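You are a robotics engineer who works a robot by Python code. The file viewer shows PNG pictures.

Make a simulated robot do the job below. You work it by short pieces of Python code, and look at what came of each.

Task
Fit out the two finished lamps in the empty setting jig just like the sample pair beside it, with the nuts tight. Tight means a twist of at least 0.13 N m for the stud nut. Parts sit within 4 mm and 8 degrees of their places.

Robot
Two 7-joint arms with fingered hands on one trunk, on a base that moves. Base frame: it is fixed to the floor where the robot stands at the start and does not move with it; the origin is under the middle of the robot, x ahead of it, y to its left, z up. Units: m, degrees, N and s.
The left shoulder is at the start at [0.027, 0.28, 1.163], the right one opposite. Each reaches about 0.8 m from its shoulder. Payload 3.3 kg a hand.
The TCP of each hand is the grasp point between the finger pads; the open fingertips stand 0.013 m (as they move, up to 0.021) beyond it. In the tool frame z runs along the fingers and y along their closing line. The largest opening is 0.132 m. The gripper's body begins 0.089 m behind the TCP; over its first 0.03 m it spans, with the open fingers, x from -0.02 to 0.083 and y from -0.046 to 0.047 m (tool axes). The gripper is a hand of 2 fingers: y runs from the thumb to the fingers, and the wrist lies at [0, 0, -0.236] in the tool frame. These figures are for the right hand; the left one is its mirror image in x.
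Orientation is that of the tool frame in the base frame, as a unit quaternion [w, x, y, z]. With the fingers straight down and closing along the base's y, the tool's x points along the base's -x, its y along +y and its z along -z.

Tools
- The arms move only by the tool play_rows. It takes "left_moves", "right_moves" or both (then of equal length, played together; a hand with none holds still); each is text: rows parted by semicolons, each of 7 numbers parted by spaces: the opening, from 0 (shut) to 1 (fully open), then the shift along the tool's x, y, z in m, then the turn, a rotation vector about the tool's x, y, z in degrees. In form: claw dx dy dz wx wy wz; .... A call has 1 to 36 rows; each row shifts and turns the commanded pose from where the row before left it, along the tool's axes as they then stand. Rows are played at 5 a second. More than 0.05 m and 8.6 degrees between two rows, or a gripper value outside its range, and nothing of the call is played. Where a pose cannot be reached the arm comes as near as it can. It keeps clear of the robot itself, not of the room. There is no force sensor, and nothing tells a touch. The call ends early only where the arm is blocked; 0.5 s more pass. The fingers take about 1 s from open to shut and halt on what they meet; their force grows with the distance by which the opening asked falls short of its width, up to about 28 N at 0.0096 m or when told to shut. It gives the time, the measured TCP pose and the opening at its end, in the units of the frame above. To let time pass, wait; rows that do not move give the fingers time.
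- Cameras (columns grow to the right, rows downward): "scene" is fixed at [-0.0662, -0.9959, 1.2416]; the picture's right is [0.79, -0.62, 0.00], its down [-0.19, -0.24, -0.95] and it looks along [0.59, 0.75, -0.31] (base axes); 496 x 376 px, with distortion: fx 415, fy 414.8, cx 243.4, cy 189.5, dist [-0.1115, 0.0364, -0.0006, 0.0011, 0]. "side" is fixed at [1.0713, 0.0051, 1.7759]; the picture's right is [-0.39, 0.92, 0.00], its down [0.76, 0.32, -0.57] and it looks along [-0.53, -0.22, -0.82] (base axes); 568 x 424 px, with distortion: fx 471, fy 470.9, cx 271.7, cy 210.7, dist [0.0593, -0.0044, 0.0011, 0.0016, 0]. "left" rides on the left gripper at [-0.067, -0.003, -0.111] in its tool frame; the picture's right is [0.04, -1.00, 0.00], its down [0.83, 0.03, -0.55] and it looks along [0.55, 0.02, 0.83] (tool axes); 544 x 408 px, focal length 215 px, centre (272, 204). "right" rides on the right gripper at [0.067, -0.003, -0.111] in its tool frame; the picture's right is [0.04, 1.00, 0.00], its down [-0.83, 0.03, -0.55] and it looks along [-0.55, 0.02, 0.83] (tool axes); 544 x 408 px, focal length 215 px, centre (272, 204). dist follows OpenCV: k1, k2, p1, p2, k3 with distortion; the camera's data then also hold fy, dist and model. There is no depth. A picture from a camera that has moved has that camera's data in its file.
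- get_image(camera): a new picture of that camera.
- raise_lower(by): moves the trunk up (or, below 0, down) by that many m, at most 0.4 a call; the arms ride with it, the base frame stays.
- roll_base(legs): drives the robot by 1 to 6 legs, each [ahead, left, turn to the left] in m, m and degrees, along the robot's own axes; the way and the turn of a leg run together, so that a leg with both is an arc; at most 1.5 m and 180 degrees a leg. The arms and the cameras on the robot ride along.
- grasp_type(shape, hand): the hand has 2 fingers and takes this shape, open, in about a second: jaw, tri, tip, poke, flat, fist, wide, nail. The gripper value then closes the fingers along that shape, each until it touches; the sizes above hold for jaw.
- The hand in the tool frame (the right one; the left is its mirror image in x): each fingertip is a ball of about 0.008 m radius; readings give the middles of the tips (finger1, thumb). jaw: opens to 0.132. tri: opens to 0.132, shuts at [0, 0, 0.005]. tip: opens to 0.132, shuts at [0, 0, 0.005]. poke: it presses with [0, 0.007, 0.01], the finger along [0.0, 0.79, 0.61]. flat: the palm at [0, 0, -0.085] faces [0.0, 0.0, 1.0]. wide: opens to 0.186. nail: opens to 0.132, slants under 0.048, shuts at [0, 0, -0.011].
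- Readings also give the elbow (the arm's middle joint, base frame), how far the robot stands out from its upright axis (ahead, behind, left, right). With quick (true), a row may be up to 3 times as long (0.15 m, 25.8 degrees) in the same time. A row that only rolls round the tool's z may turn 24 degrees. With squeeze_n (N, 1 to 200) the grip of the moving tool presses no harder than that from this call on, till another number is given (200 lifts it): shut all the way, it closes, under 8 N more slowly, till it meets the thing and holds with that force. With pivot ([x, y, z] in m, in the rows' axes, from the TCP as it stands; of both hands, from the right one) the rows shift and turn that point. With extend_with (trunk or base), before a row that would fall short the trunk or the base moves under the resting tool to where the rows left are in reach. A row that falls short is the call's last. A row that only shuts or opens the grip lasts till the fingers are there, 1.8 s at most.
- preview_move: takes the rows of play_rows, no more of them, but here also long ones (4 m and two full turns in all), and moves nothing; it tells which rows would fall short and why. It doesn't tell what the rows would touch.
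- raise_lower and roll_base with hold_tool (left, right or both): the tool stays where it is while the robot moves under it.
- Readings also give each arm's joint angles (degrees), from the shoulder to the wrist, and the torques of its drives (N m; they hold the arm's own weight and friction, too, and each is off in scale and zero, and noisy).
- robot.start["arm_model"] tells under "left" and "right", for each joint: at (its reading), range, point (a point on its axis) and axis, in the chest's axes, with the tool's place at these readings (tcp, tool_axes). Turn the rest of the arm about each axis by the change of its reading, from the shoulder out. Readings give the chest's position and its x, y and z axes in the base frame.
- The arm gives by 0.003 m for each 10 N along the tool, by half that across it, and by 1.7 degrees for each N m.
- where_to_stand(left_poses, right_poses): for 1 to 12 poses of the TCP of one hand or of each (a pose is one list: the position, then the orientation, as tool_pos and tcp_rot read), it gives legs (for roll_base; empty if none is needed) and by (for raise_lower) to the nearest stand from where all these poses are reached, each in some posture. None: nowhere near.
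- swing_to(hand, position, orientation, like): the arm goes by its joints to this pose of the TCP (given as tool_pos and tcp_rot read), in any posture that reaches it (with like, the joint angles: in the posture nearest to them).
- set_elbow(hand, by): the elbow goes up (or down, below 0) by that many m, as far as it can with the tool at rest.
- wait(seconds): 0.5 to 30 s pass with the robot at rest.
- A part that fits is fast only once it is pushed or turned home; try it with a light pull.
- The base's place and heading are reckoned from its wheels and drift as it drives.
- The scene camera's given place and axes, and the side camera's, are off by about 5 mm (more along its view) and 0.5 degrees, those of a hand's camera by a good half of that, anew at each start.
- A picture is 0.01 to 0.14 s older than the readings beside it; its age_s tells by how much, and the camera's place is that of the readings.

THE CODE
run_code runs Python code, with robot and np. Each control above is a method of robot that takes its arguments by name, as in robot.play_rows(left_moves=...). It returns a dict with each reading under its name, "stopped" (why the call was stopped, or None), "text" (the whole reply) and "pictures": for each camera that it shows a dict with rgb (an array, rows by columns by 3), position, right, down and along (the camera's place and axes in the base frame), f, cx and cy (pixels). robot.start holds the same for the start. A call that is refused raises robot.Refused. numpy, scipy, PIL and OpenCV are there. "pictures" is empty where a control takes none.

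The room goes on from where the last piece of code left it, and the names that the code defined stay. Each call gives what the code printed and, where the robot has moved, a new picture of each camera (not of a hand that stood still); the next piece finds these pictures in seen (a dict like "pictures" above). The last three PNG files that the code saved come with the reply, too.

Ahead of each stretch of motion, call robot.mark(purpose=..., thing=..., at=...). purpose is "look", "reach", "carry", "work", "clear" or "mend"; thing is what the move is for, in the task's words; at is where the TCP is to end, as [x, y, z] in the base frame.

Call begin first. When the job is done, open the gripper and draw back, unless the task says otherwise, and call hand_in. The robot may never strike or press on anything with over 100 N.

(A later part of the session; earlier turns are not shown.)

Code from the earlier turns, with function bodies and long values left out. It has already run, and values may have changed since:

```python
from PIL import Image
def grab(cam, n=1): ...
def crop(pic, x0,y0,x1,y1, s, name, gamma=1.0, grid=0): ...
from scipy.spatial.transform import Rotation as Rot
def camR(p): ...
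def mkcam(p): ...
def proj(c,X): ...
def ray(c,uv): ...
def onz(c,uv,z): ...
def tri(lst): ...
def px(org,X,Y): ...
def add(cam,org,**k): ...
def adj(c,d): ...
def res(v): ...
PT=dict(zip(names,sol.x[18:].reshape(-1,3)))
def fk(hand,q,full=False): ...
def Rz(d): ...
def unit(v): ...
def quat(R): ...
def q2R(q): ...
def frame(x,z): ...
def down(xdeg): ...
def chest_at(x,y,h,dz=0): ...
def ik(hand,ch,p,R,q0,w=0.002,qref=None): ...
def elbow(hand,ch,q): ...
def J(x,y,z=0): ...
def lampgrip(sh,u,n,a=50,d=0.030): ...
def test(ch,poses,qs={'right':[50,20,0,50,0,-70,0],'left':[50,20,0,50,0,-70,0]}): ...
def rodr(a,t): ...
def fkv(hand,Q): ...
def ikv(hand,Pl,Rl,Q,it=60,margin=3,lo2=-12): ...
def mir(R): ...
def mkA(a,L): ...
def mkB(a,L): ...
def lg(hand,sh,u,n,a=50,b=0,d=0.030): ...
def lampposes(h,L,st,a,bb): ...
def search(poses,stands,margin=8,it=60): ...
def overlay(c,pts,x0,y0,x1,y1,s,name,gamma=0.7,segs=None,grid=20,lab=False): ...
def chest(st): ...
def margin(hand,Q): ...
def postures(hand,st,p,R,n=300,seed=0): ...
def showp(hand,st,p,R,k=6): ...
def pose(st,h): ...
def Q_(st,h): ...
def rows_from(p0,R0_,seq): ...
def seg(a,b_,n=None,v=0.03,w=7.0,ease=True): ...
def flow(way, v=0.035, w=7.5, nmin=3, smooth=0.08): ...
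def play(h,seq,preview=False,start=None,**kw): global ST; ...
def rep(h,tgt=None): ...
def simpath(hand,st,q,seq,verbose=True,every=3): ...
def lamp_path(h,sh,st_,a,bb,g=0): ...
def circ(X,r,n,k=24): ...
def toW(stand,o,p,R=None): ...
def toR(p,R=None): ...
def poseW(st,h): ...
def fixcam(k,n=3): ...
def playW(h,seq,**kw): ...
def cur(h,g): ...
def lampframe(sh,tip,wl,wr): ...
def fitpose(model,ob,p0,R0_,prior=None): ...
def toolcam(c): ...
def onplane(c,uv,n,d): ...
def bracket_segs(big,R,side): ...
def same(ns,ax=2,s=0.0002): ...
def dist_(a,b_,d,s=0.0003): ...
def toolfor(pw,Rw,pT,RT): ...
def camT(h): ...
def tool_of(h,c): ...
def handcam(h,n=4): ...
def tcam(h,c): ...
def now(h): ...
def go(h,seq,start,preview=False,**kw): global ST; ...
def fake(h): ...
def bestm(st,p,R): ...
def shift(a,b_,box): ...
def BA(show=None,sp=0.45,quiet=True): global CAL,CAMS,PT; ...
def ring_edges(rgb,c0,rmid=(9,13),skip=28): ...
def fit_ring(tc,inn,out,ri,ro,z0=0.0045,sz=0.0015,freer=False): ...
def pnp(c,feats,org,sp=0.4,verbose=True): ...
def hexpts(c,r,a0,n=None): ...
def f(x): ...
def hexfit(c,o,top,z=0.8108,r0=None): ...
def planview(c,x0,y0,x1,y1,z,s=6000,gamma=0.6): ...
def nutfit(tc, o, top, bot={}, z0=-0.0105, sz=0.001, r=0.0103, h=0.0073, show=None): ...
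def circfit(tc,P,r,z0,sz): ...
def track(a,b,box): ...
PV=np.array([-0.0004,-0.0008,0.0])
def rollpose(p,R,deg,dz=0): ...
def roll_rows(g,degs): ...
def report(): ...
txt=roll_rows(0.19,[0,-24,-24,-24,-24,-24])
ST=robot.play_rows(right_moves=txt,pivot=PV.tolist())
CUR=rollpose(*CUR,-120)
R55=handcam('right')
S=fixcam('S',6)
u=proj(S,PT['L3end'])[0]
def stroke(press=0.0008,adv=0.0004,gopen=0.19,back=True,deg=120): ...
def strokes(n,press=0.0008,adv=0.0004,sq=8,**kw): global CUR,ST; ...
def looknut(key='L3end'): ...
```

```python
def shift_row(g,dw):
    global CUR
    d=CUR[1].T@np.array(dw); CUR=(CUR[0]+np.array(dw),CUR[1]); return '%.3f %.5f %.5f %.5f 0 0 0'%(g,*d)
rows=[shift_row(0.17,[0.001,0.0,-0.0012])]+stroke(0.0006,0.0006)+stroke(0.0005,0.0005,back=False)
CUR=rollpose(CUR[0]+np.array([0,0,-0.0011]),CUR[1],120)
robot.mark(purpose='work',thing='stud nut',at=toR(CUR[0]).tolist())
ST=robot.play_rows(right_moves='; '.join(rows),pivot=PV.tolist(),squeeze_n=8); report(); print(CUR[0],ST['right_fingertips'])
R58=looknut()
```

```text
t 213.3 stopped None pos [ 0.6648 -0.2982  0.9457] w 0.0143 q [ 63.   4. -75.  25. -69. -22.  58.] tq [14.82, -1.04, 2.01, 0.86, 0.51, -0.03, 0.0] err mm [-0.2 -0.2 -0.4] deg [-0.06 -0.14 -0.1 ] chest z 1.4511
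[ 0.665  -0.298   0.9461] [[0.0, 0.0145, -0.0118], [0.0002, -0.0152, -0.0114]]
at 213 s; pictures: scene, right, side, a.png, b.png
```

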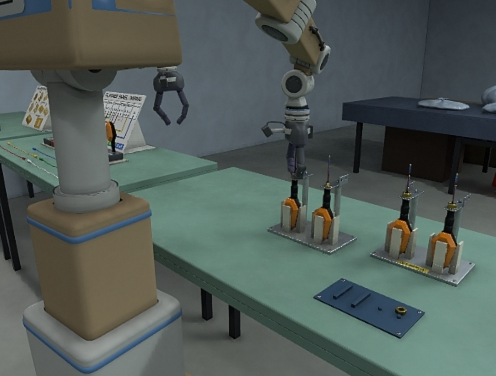

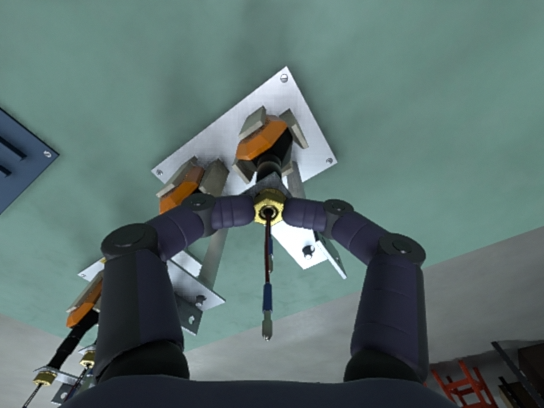

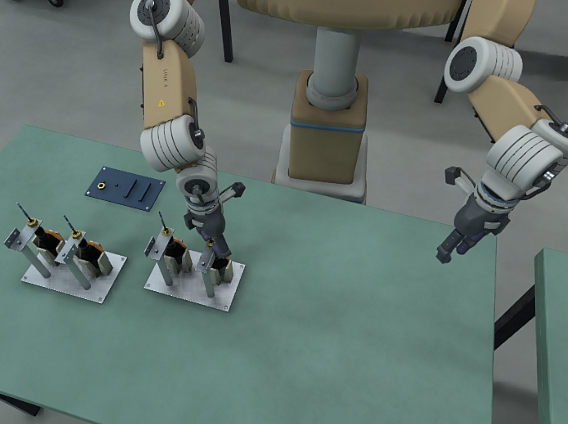

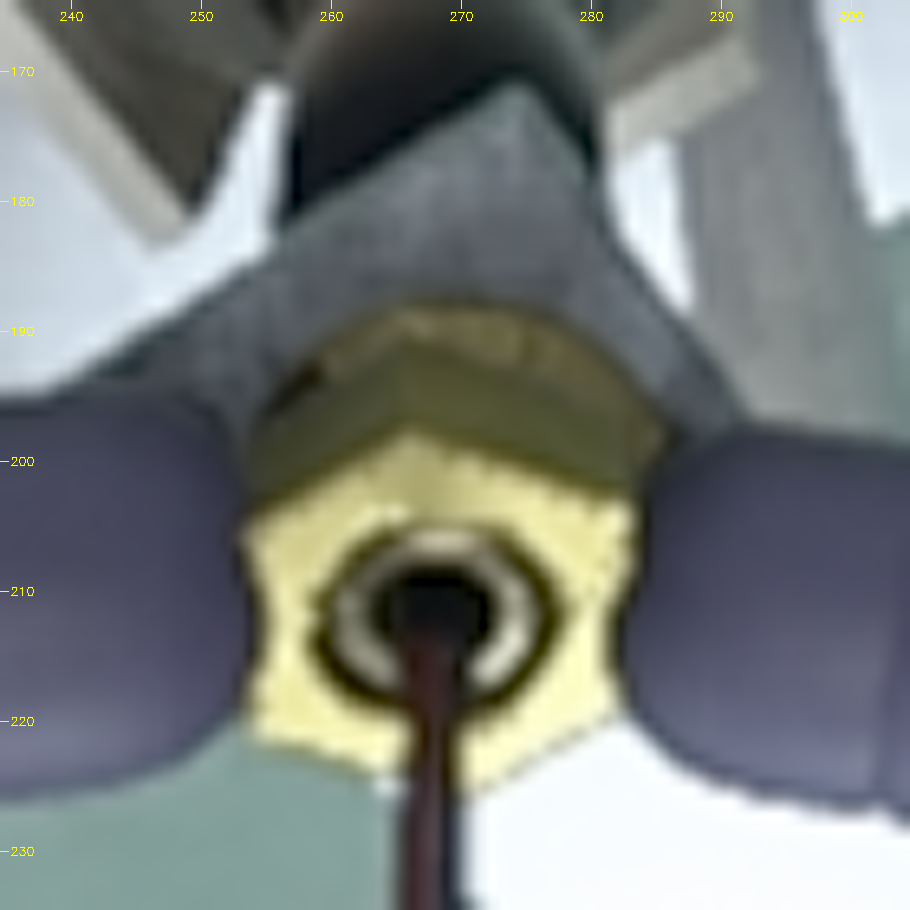

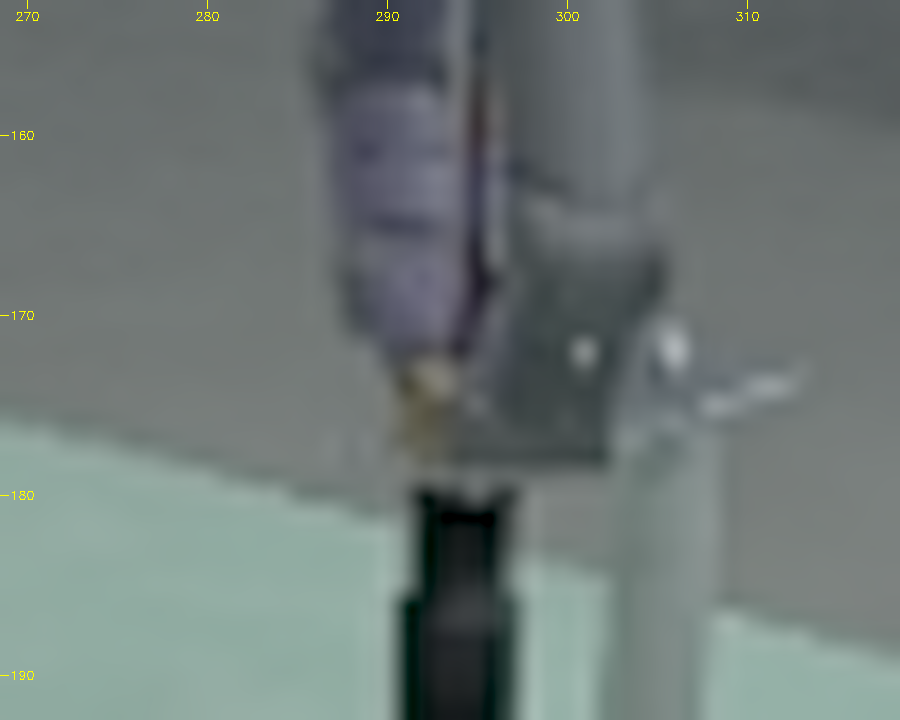

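```python
def back_rows(deg=120,g=0.19,up=0.0):
    r=['%.3f 0 0 0 0 0 0'%g]
    if up: r+=['%.3f 0 0 %.5f 0 0 -8'%(g,-up)]; deg-=8
    n=int(np.ceil(deg/24)); return r+['%.3f 0 0 0 0 0 %.2f'%(g,-deg/n)]*n
def turn_rows(deg,step=20):
    n=int(np.ceil(deg/step)); return ['0 0 0 0 0 0 %.2f'%(deg/n)]*n
rows=back_rows(120)+['0 0 0 0 0 0 0','0 0 0 0.0004 0 0 8']+turn_rows(52,18)
CUR=rollpose(CUR[0]+np.array([0,0,-0.0004]),CUR[1],-60)
robot.mark(purpose='work',thing='stud nut',at=toR(CUR[0]).tolist())
ST=robot.play_rows(right_moves='; '.join(rows),pivot=PV.tolist(),squeeze_n=14); report(); print(CUR[0],ST['right_fingertips'])
R59=looknut()
```

```text
t 217.7 stopped None pos [ 0.6603 -0.2975  0.9453] w 0.0132 q [ 67.   4. -93.  30. -68.  -7.  10.] tq [15.55, -0.24, 1.86, -0.05, 0.69, -0.36, 0.03] err mm [-4.   0.9 -0.4] deg [-0.12  0.02 -0.14] chest z 1.4481
[ 0.6642 -0.2984  0.9457] [[0.0001, 0.0135, -0.0105], [0.0002, -0.0152, -0.0114]]
at 218 s; pictures: scene, right, side, a.png, b.png
```

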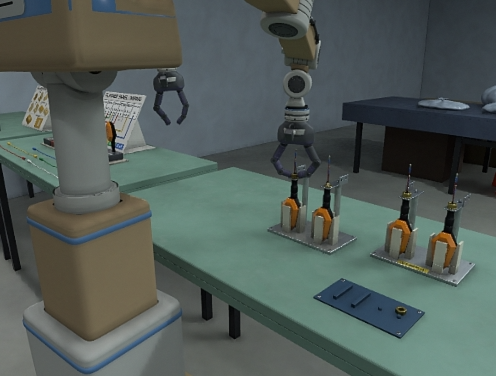

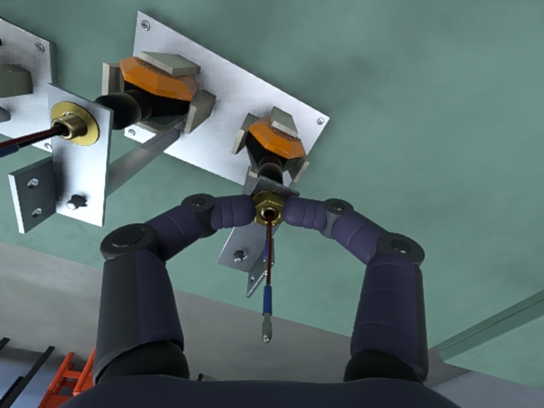

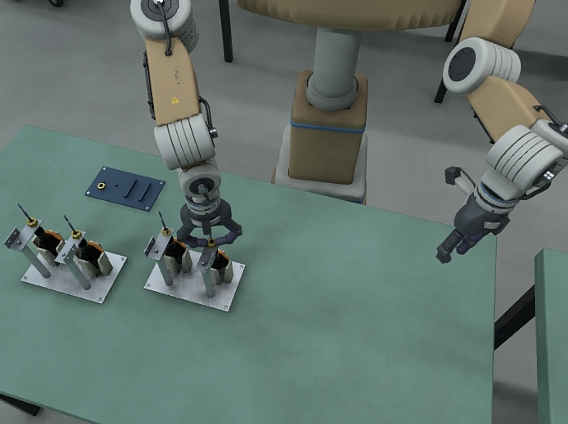

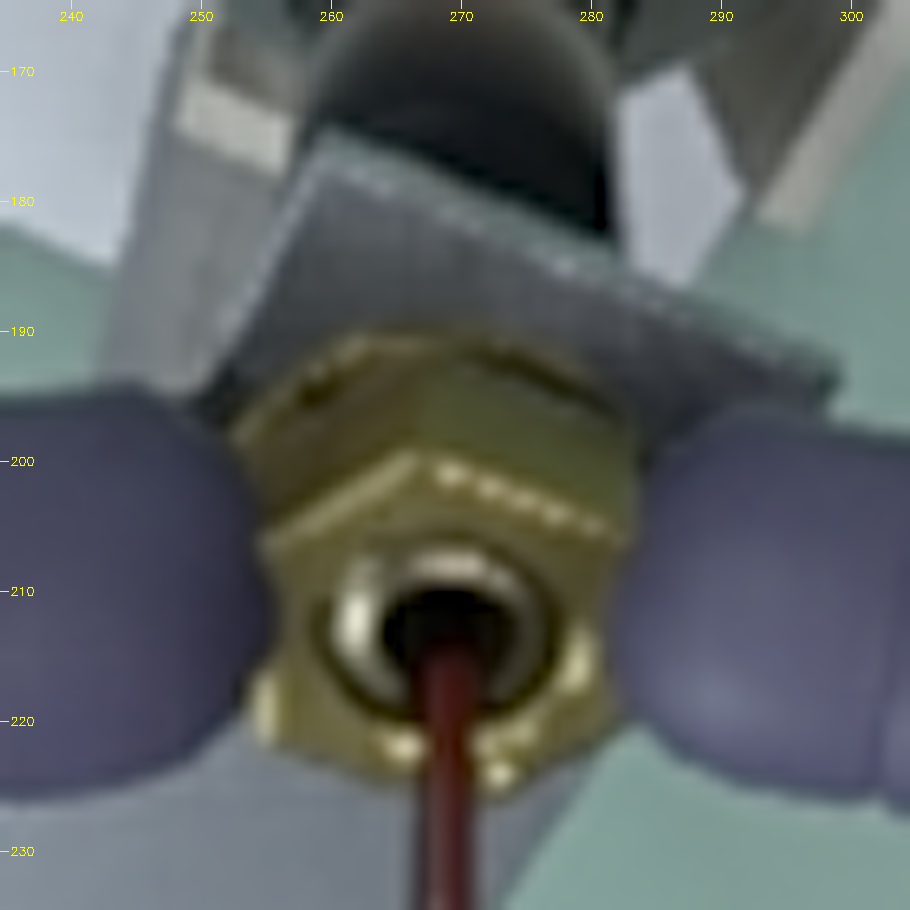

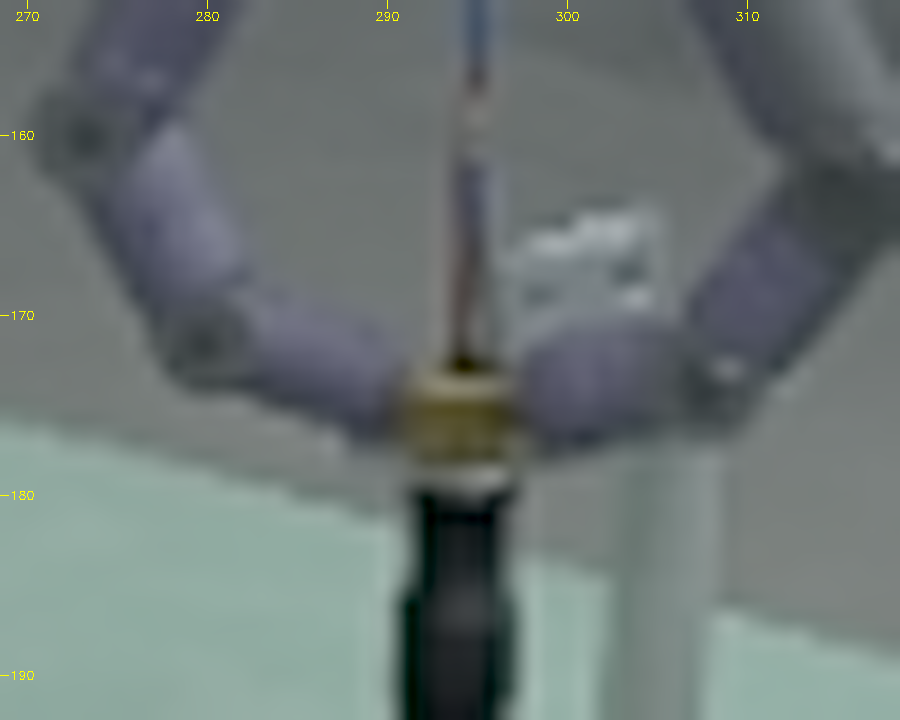

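```python
rows=['0 0 0 0.0003 0 0 8']+turn_rows(52,14)
CUR=rollpose(CUR[0]+np.array([0,0,-0.0003]),CUR[1],60)
robot.mark(purpose='work',thing='stud nut',at=toR(CUR[0]).tolist())
ST=robot.play_rows(right_moves='; '.join(rows),pivot=PV.tolist(),squeeze_n=14); report(); print(CUR[0],ST['right_fingertips'])
R60=looknut()
```

```text
t 219.0 stopped None pos [ 0.664  -0.2975  0.9457] w 0.0126 q [ 63.   4. -76.  26. -69. -22.  59.] tq [14.82, 0.72, 1.65, 1.19, 0.58, -0.52, 0.06] err mm [-1.   0.6  0.3] deg [-0.08 -0.42 -0.17] chest z 1.4527
[ 0.665  -0.298   0.9454] [[0.0001, 0.0135, -0.0105], [0.0002, -0.0152, -0.0114]]
at 219 s; pictures: scene, right, side, a.png, b.png
```

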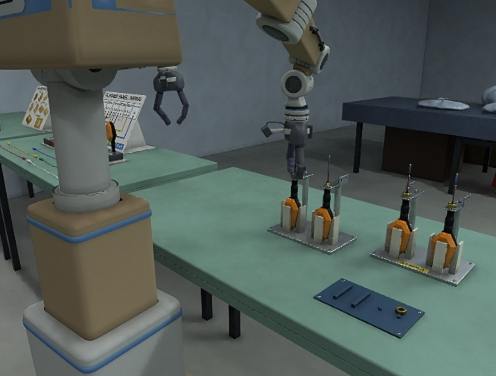

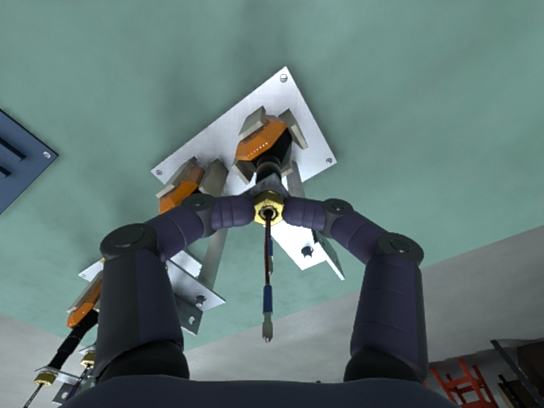

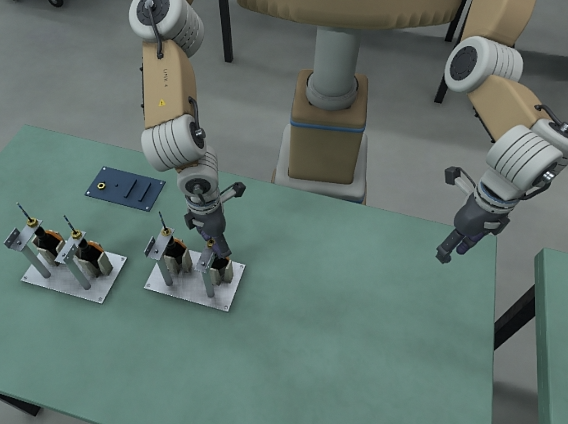

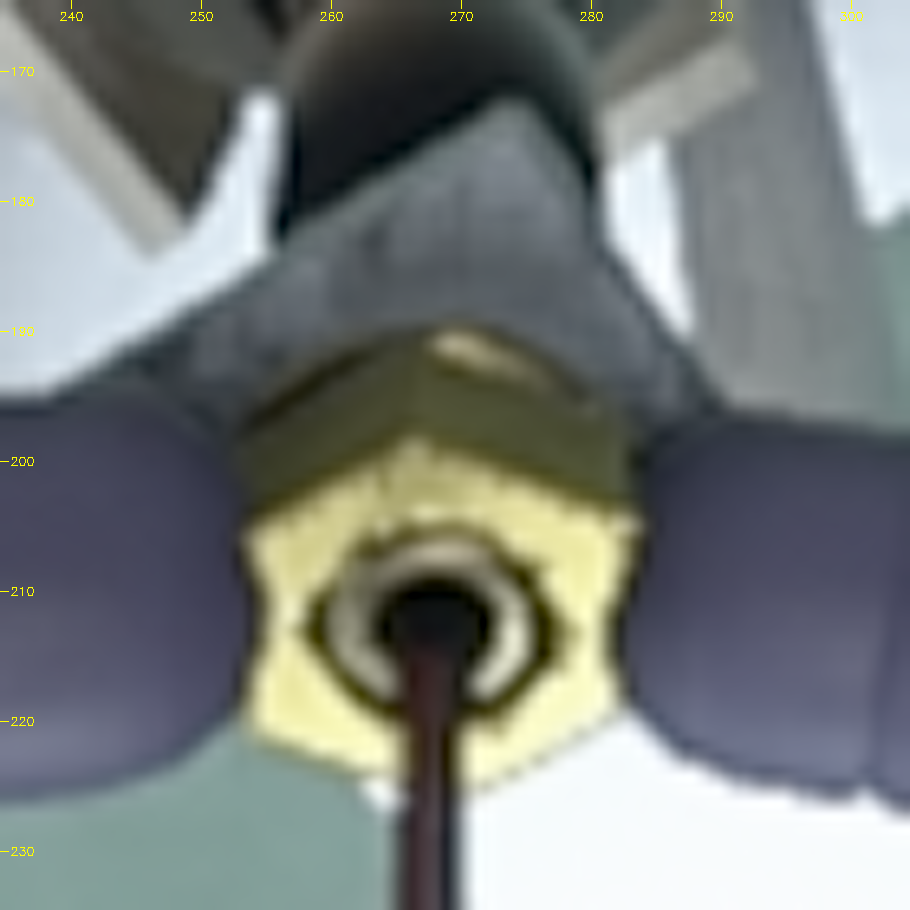

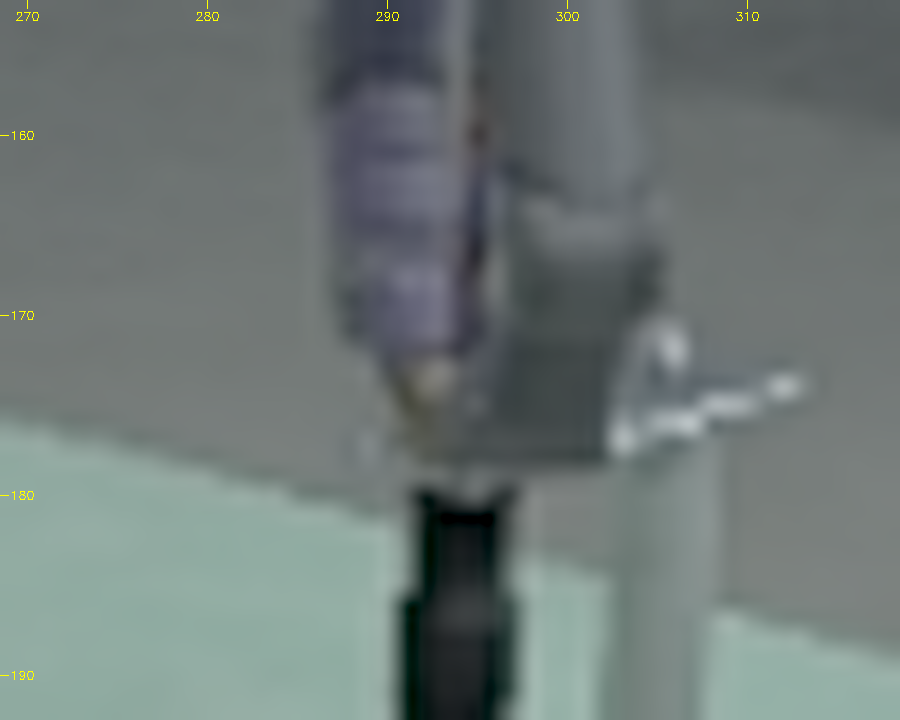

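```python
rows=back_rows(120)+['0 0 0 0 0 0 0']+turn_rows(60,15)
CUR=rollpose(CUR[0],CUR[1],-60)
robot.mark(purpose='work',thing='stud nut',at=toR(CUR[0]).tolist())
ST=robot.play_rows(right_moves='; '.join(rows),pivot=PV.tolist(),squeeze_n=14); report(); print(CUR[0],ST['right_fingertips'])
R61=looknut()
```

```text
t 227.3 stopped None pos [ 0.6637 -0.298   0.9442] w 0.0266 q [ 66.   4. -90.  27. -67. -10.   6.] tq [15.43, -1.3, 2.65, 0.96, 0.46, -0.02, 0.01] err mm [-0.5  0.5 -1.1] deg [-0.03 -0.16  0.03] chest z 1.4519
[ 0.6642 -0.2984  0.9454] [[0.0001, 0.022, -0.011], [-0.0002, -0.0215, -0.0111]]
at 227 s; pictures: scene, right, side, a.png, b.png
```

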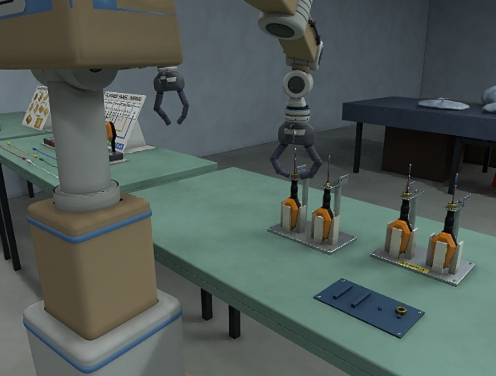

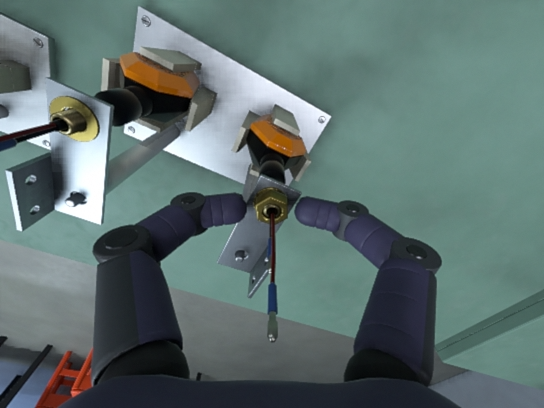

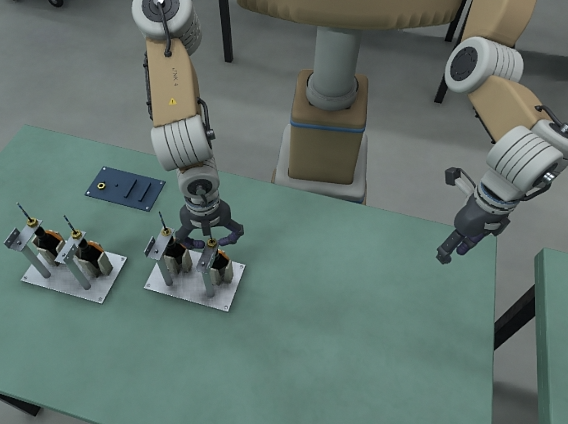

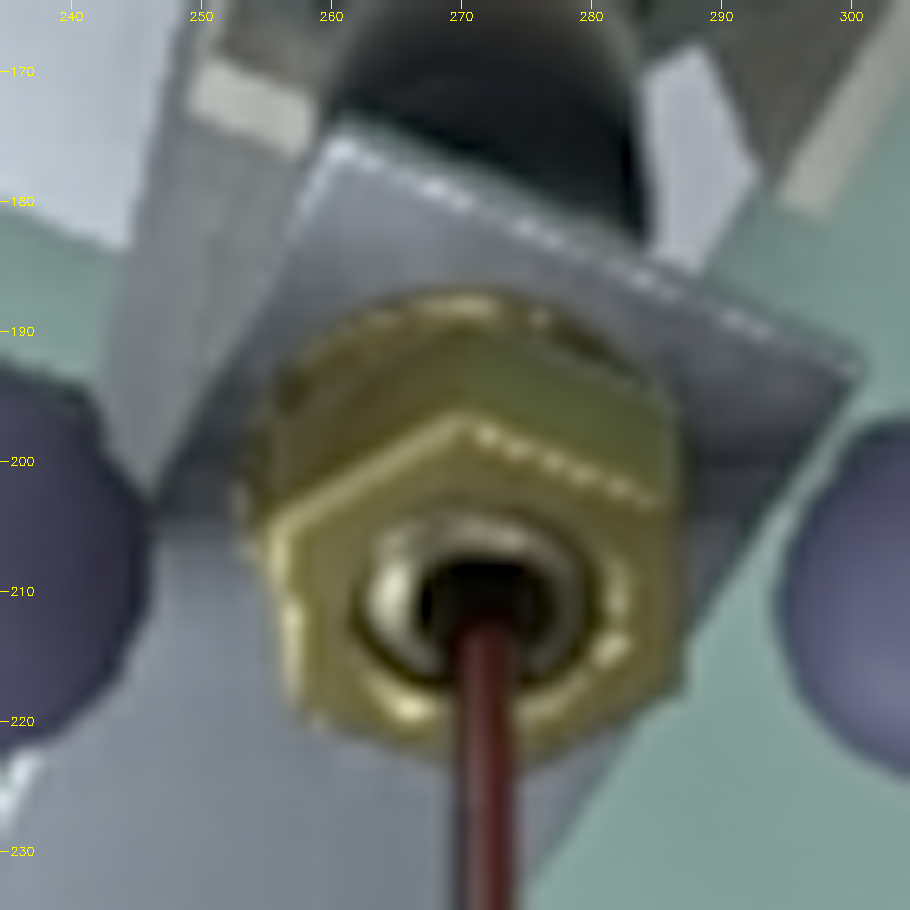

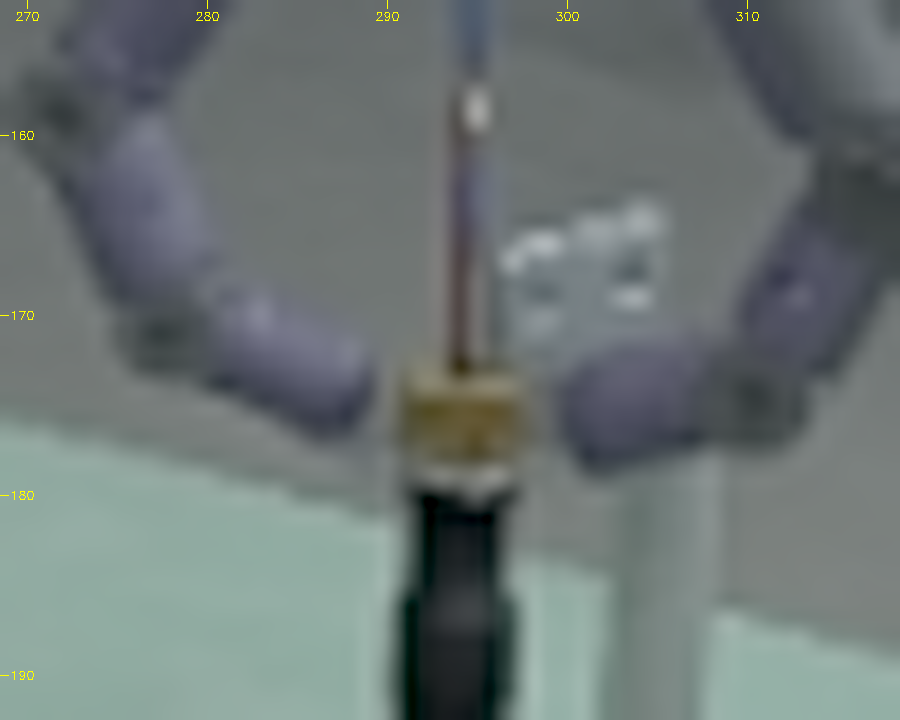

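```python
print(ST['text']); print(rows)
```

```text
time_s: 227.3
left_tool_pos: [0.5663, 0.1346, 1.0531]
left_tcp_rot: [0.035, 0.892, 0.45, 0.016]
left_width: 0.0169
left_shape: jaw
left_fingertips: [[-0.0003, 0.0174, 0.0056], [0.0002, -0.0182, 0.0052]]
left_joint angles: [40.1, -10.1, 27.0, 67.7, -64.8, -112.2, -4.3]
left_joint torques: [12.49, -0.6, -1.46, 3.48, -0.1, -0.02, 0.01]
left_elbow: [0.3257, 0.0722, 1.2489]
right_tool_pos: [0.666, -0.2998, 0.9456]
right_tcp_rot: [0.001, -0.259, 0.966, -0.001]
right_width: 0.0266
right_shape: nail
right_fingertips: [[0.0001, 0.022, -0.011], [-0.0002, -0.0215, -0.0111]]
right_joint angles: [65.8, 3.5, -89.9, 27.3, -67.4, -9.8, 6.2]
right_joint torques: [15.43, -1.3, 2.65, 0.96, 0.46, -0.02, 0.01]
right_elbow: [0.5096, -0.4083, 1.33]
right joints allow a turn about the tool's z of: [300.0, -220.0]
trunk travel left (down, up): [-0.733, 0.028]
robot x, y, heading: [0.1634, -0.2185, 14.6]
stands out: [0.519, 0.309, 0.359, 0.339]
chest position: [0.1713, -0.2169, 1.4519]
chest axes: [[0.9682, 0.25, -0.0048], [-0.2501, 0.9682, -0.0001], [0.0046, 0.0013, 1.0]]
['0.190 0 0 0 0 0 0', '0.190 0 0 0 0 0 -24.00', '0.190 0 0 0 0 0 -24.00', '0.190 0 0 0 0 0 -24.00', '0.190 0 0 0 0 0 -24.00', '0.190 0 0 0 0 0 -24.00', '0 0 0 0 0 0 0', '0 0 0 0 0 0 15.00', '0 0 0 0 0 0 15.00', '0 0 0 0 0 0 15.00', '0 0 0 0 0 0 15.00']
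at 227 s; pictures: none, as the robot has not moved
```

```python
A=crop(R59,195,90,345,350,4,None,0.7,20); Bq=crop(R61,195,90,345,350,4,None,0.7,20)
Image.fromarray(np.concatenate([A,Bq],1)).save('a.png')
D=fixcam('D',6); u=proj(D,PT['L3end'])[0]
crop(D,int(u[0])-45,int(u[1])-30,int(u[0])+45,int(u[1])+55,10,'b.png',0.7,10);
```

```text
at 227 s; pictures: a.png, b.png
```

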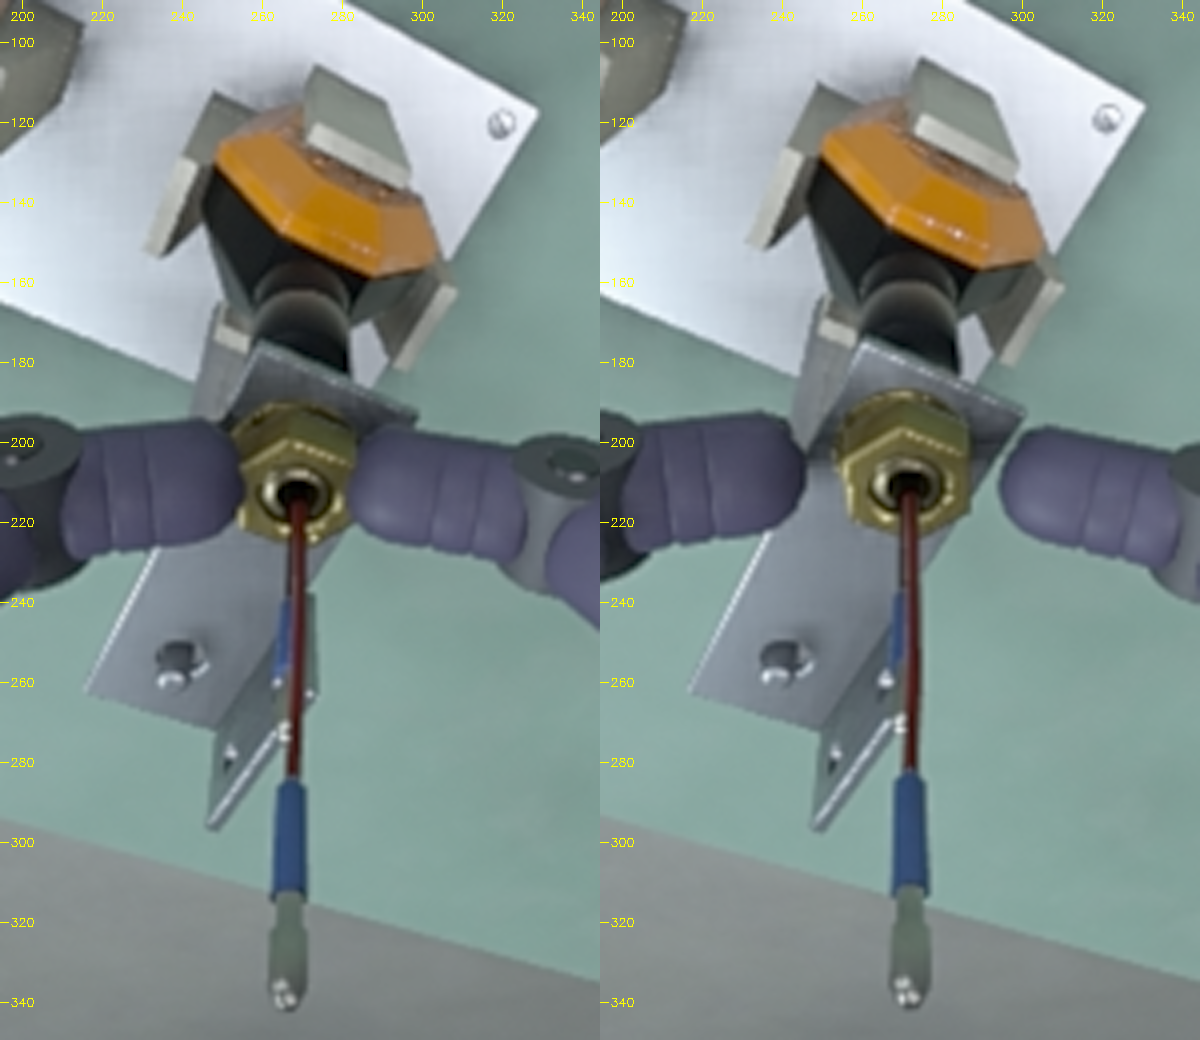

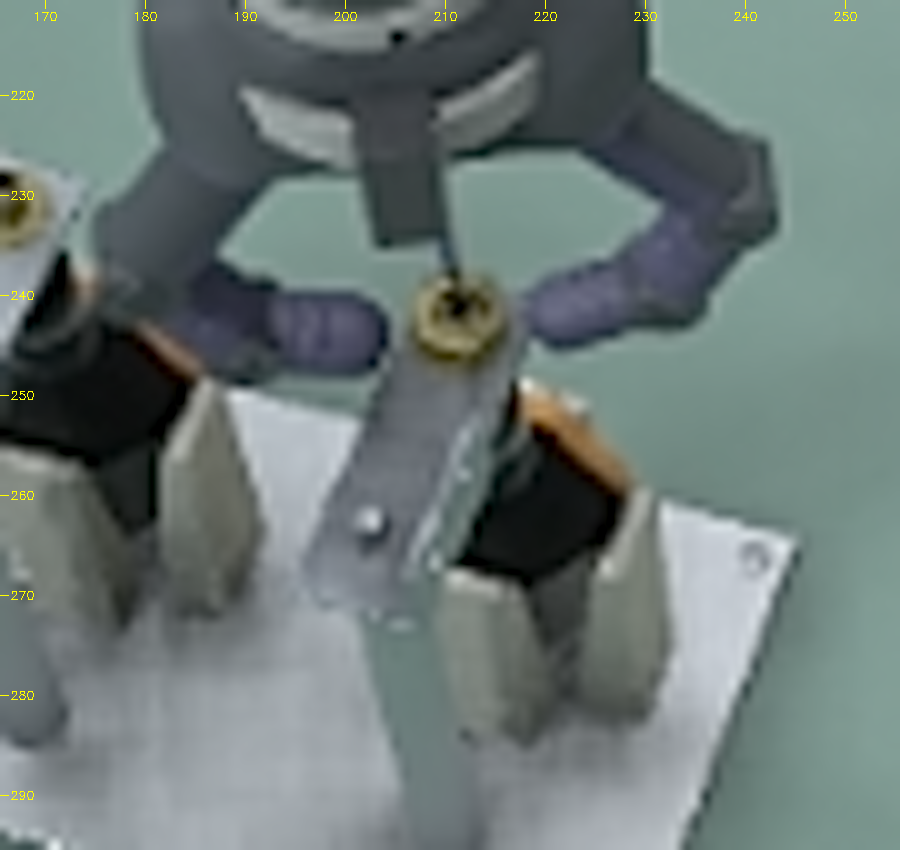

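```python
rows=['0.23 0 0 0 0 0 0',shift_row(0.23,[0,0,0.0022]),'0.23 0 0 0 0 0 0','0 0 0 0 0 0 0',shift_row(0,[0,0,-0.0015])]
robot.mark(purpose='mend',thing='stud nut',at=toR(CUR[0]).tolist())
ST=robot.play_rows(right_moves='; '.join(rows),squeeze_n=14); report(); print(CUR[0],ST['right_fingertips'])
R62=looknut()
```

```text
t 229.6 stopped None pos [ 0.6628 -0.2971  0.9461] w 0.0130 q [ 66.   4. -90.  28. -68. -10.   7.] tq [14.85, 0.14, 1.75, 0.17, 0.29, -0.18, 0.01] err mm [-1.4  1.4  0. ] deg [ 0.11 -0.14 -0.04] chest z 1.4509
[ 0.6642 -0.2984  0.9461] [[0.0, 0.013, -0.0109], [-0.0002, -0.0153, -0.0119]]
at 230 s; pictures: scene, right, side, a.png, b.png
```

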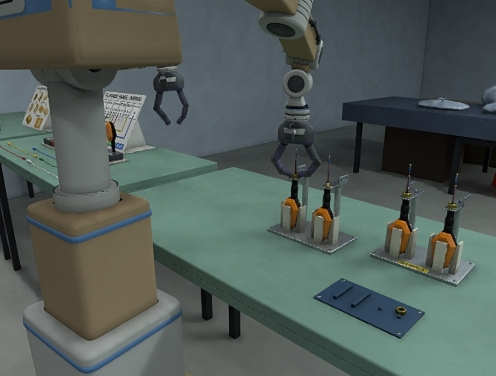

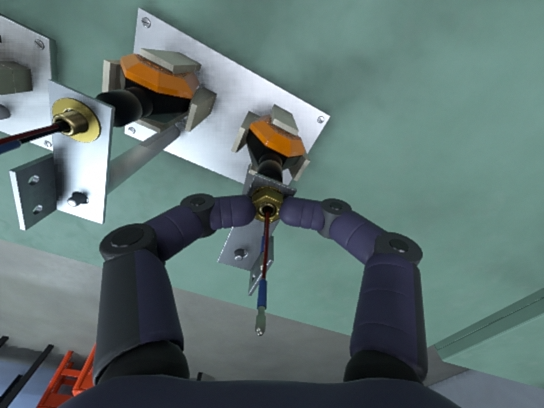

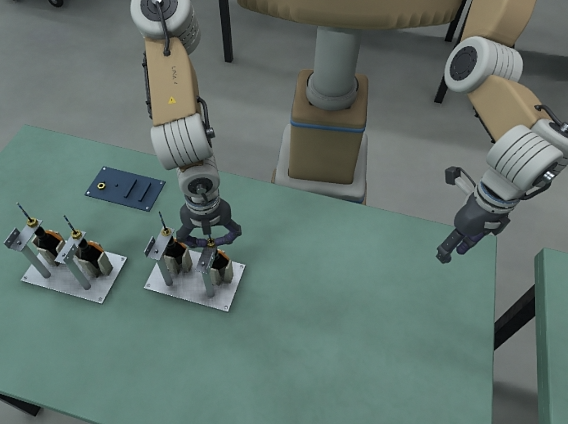

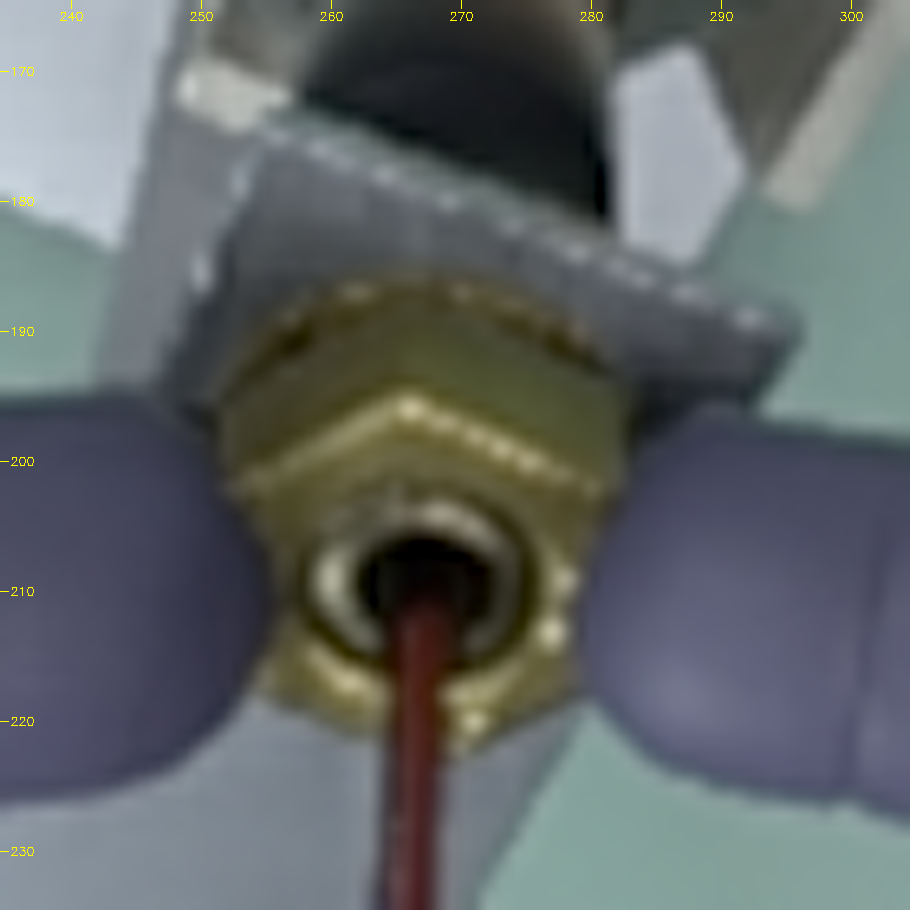

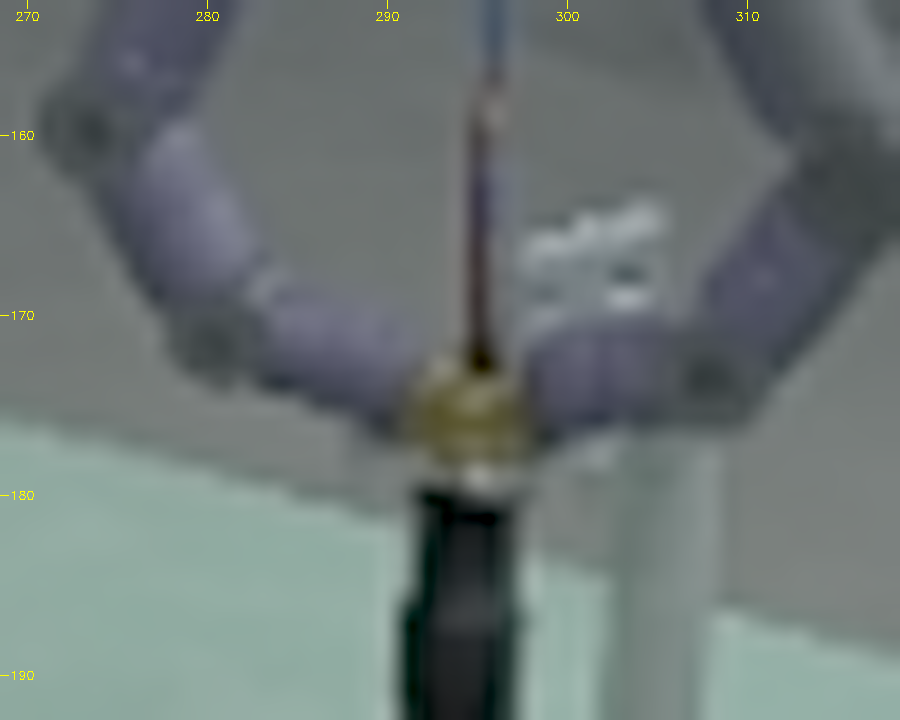

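```python
d0=CUR[1]@np.array([0.0005,0,0.001])
rows=[shift_row(0,d0)]+turn_rows(60,12)
CUR=rollpose(CUR[0],CUR[1],60)
robot.mark(purpose='work',thing='stud nut',at=toR(CUR[0]).tolist())
ST=robot.play_rows(right_moves='; '.join(rows),pivot=PV.tolist(),squeeze_n=14); report(); print(CUR[0],ST['right_fingertips'])
R63=looknut()
```

```text
t 231.2 stopped None pos [ 0.6642 -0.2976  0.9447] w 0.0123 q [ 62.   4. -72.  25. -69. -24.  56.] tq [13.22, -0.64, 1.71, 1.24, 0.31, -0.16, 0.04] err mm [-0.4  0.7 -0.4] deg [ 0.03 -0.26  0.05] chest z 1.4509
[ 0.6646 -0.2983  0.9451] [[-0.0007, 0.0123, -0.0122], [-0.0002, -0.0153, -0.0119]]
at 231 s; pictures: scene, right, side, a.png, b.png
```

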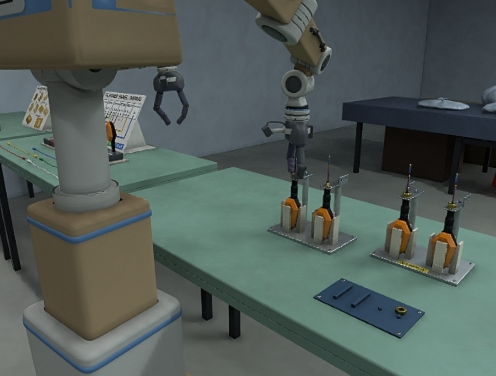

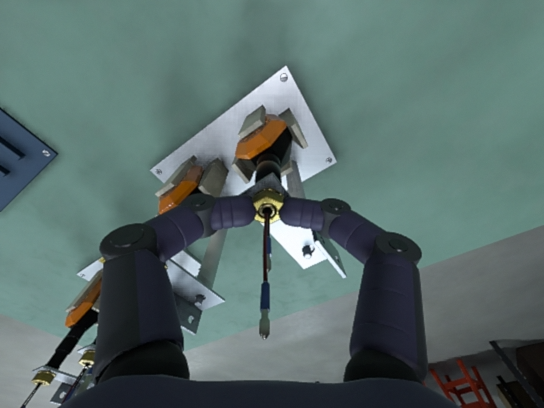

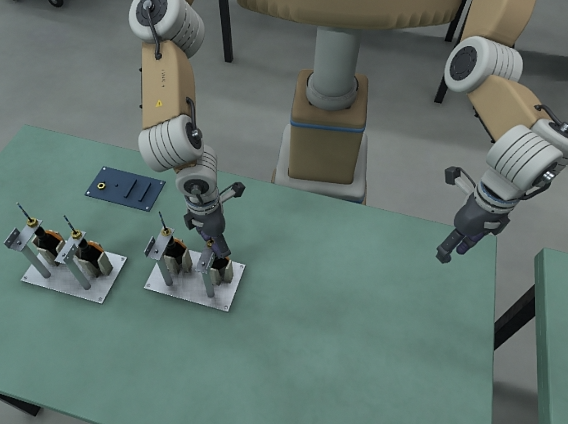

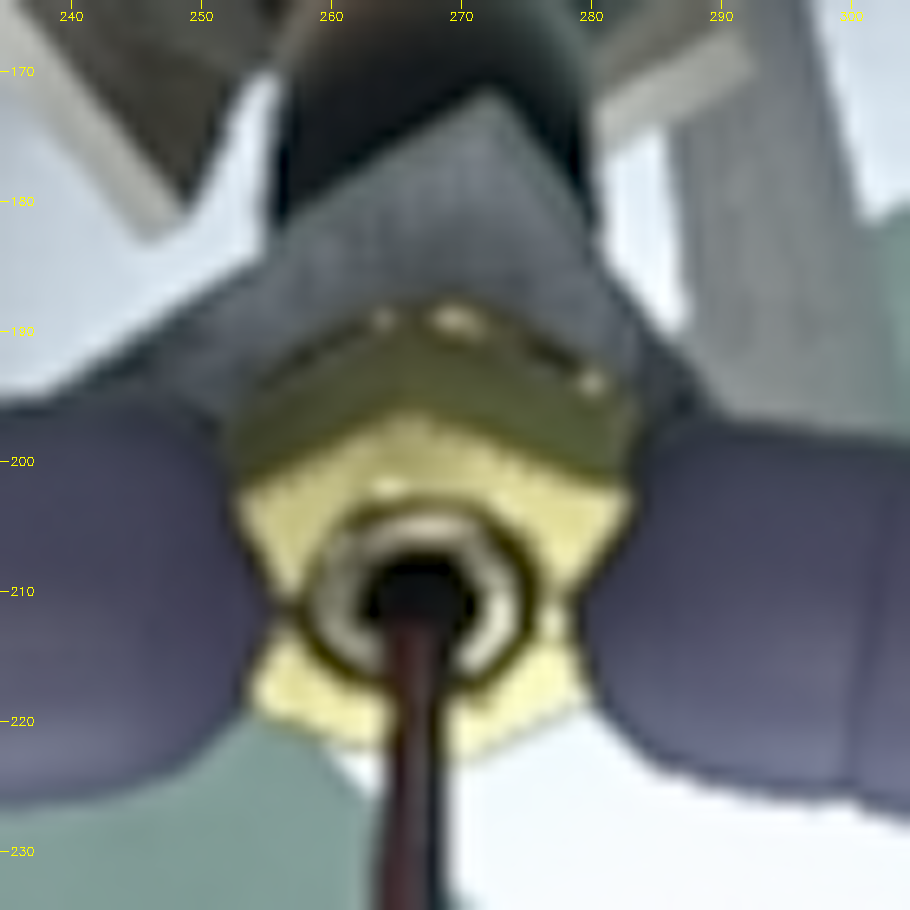

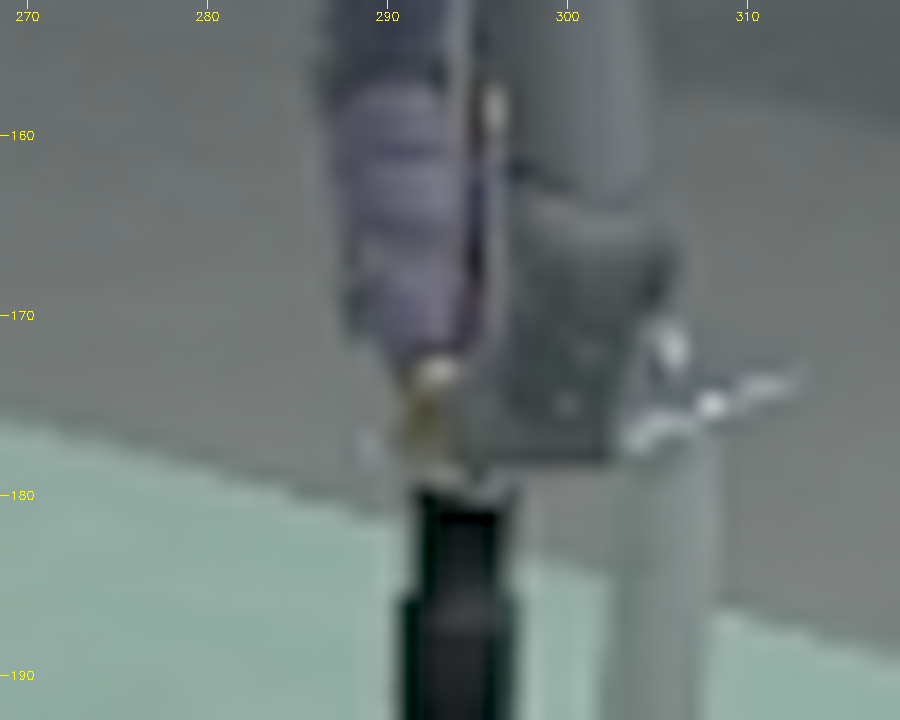

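```python
rows=back_rows(120,up=0.0012)+['0 0 0 0 0 0 0','0 0 0 0.0004 0 0 8']+turn_rows(27,14)
CUR=rollpose(CUR[0]+np.array([0,0,0.0008]),CUR[1],-85)
robot.mark(purpose='work',thing='stud nut',at=toR(CUR[0]).tolist())
ST=robot.play_rows(right_moves='; '.join(rows),pivot=PV.tolist(),squeeze_n=14); report(); print(CUR[0],ST['right_fingertips'])
R64=looknut()
```

```text
t 235.7 stopped None pos [ 0.6623 -0.2982  0.9472] w 0.0131 q [ 68.   5. -99.  33. -66.  -3. -11.] tq [14.88, -0.39, 2.25, -0.86, 0.41, -0.4, 0.03] err mm [-1.3  0.8  1.3] deg [ 0.05  0.13 -0.39] chest z 1.4498
[ 0.6637 -0.2991  0.9459] [[0.0, 0.0139, -0.0114], [-0.0003, -0.0158, -0.0109]]
at 236 s; pictures: scene, right, side, a.png, b.png
```

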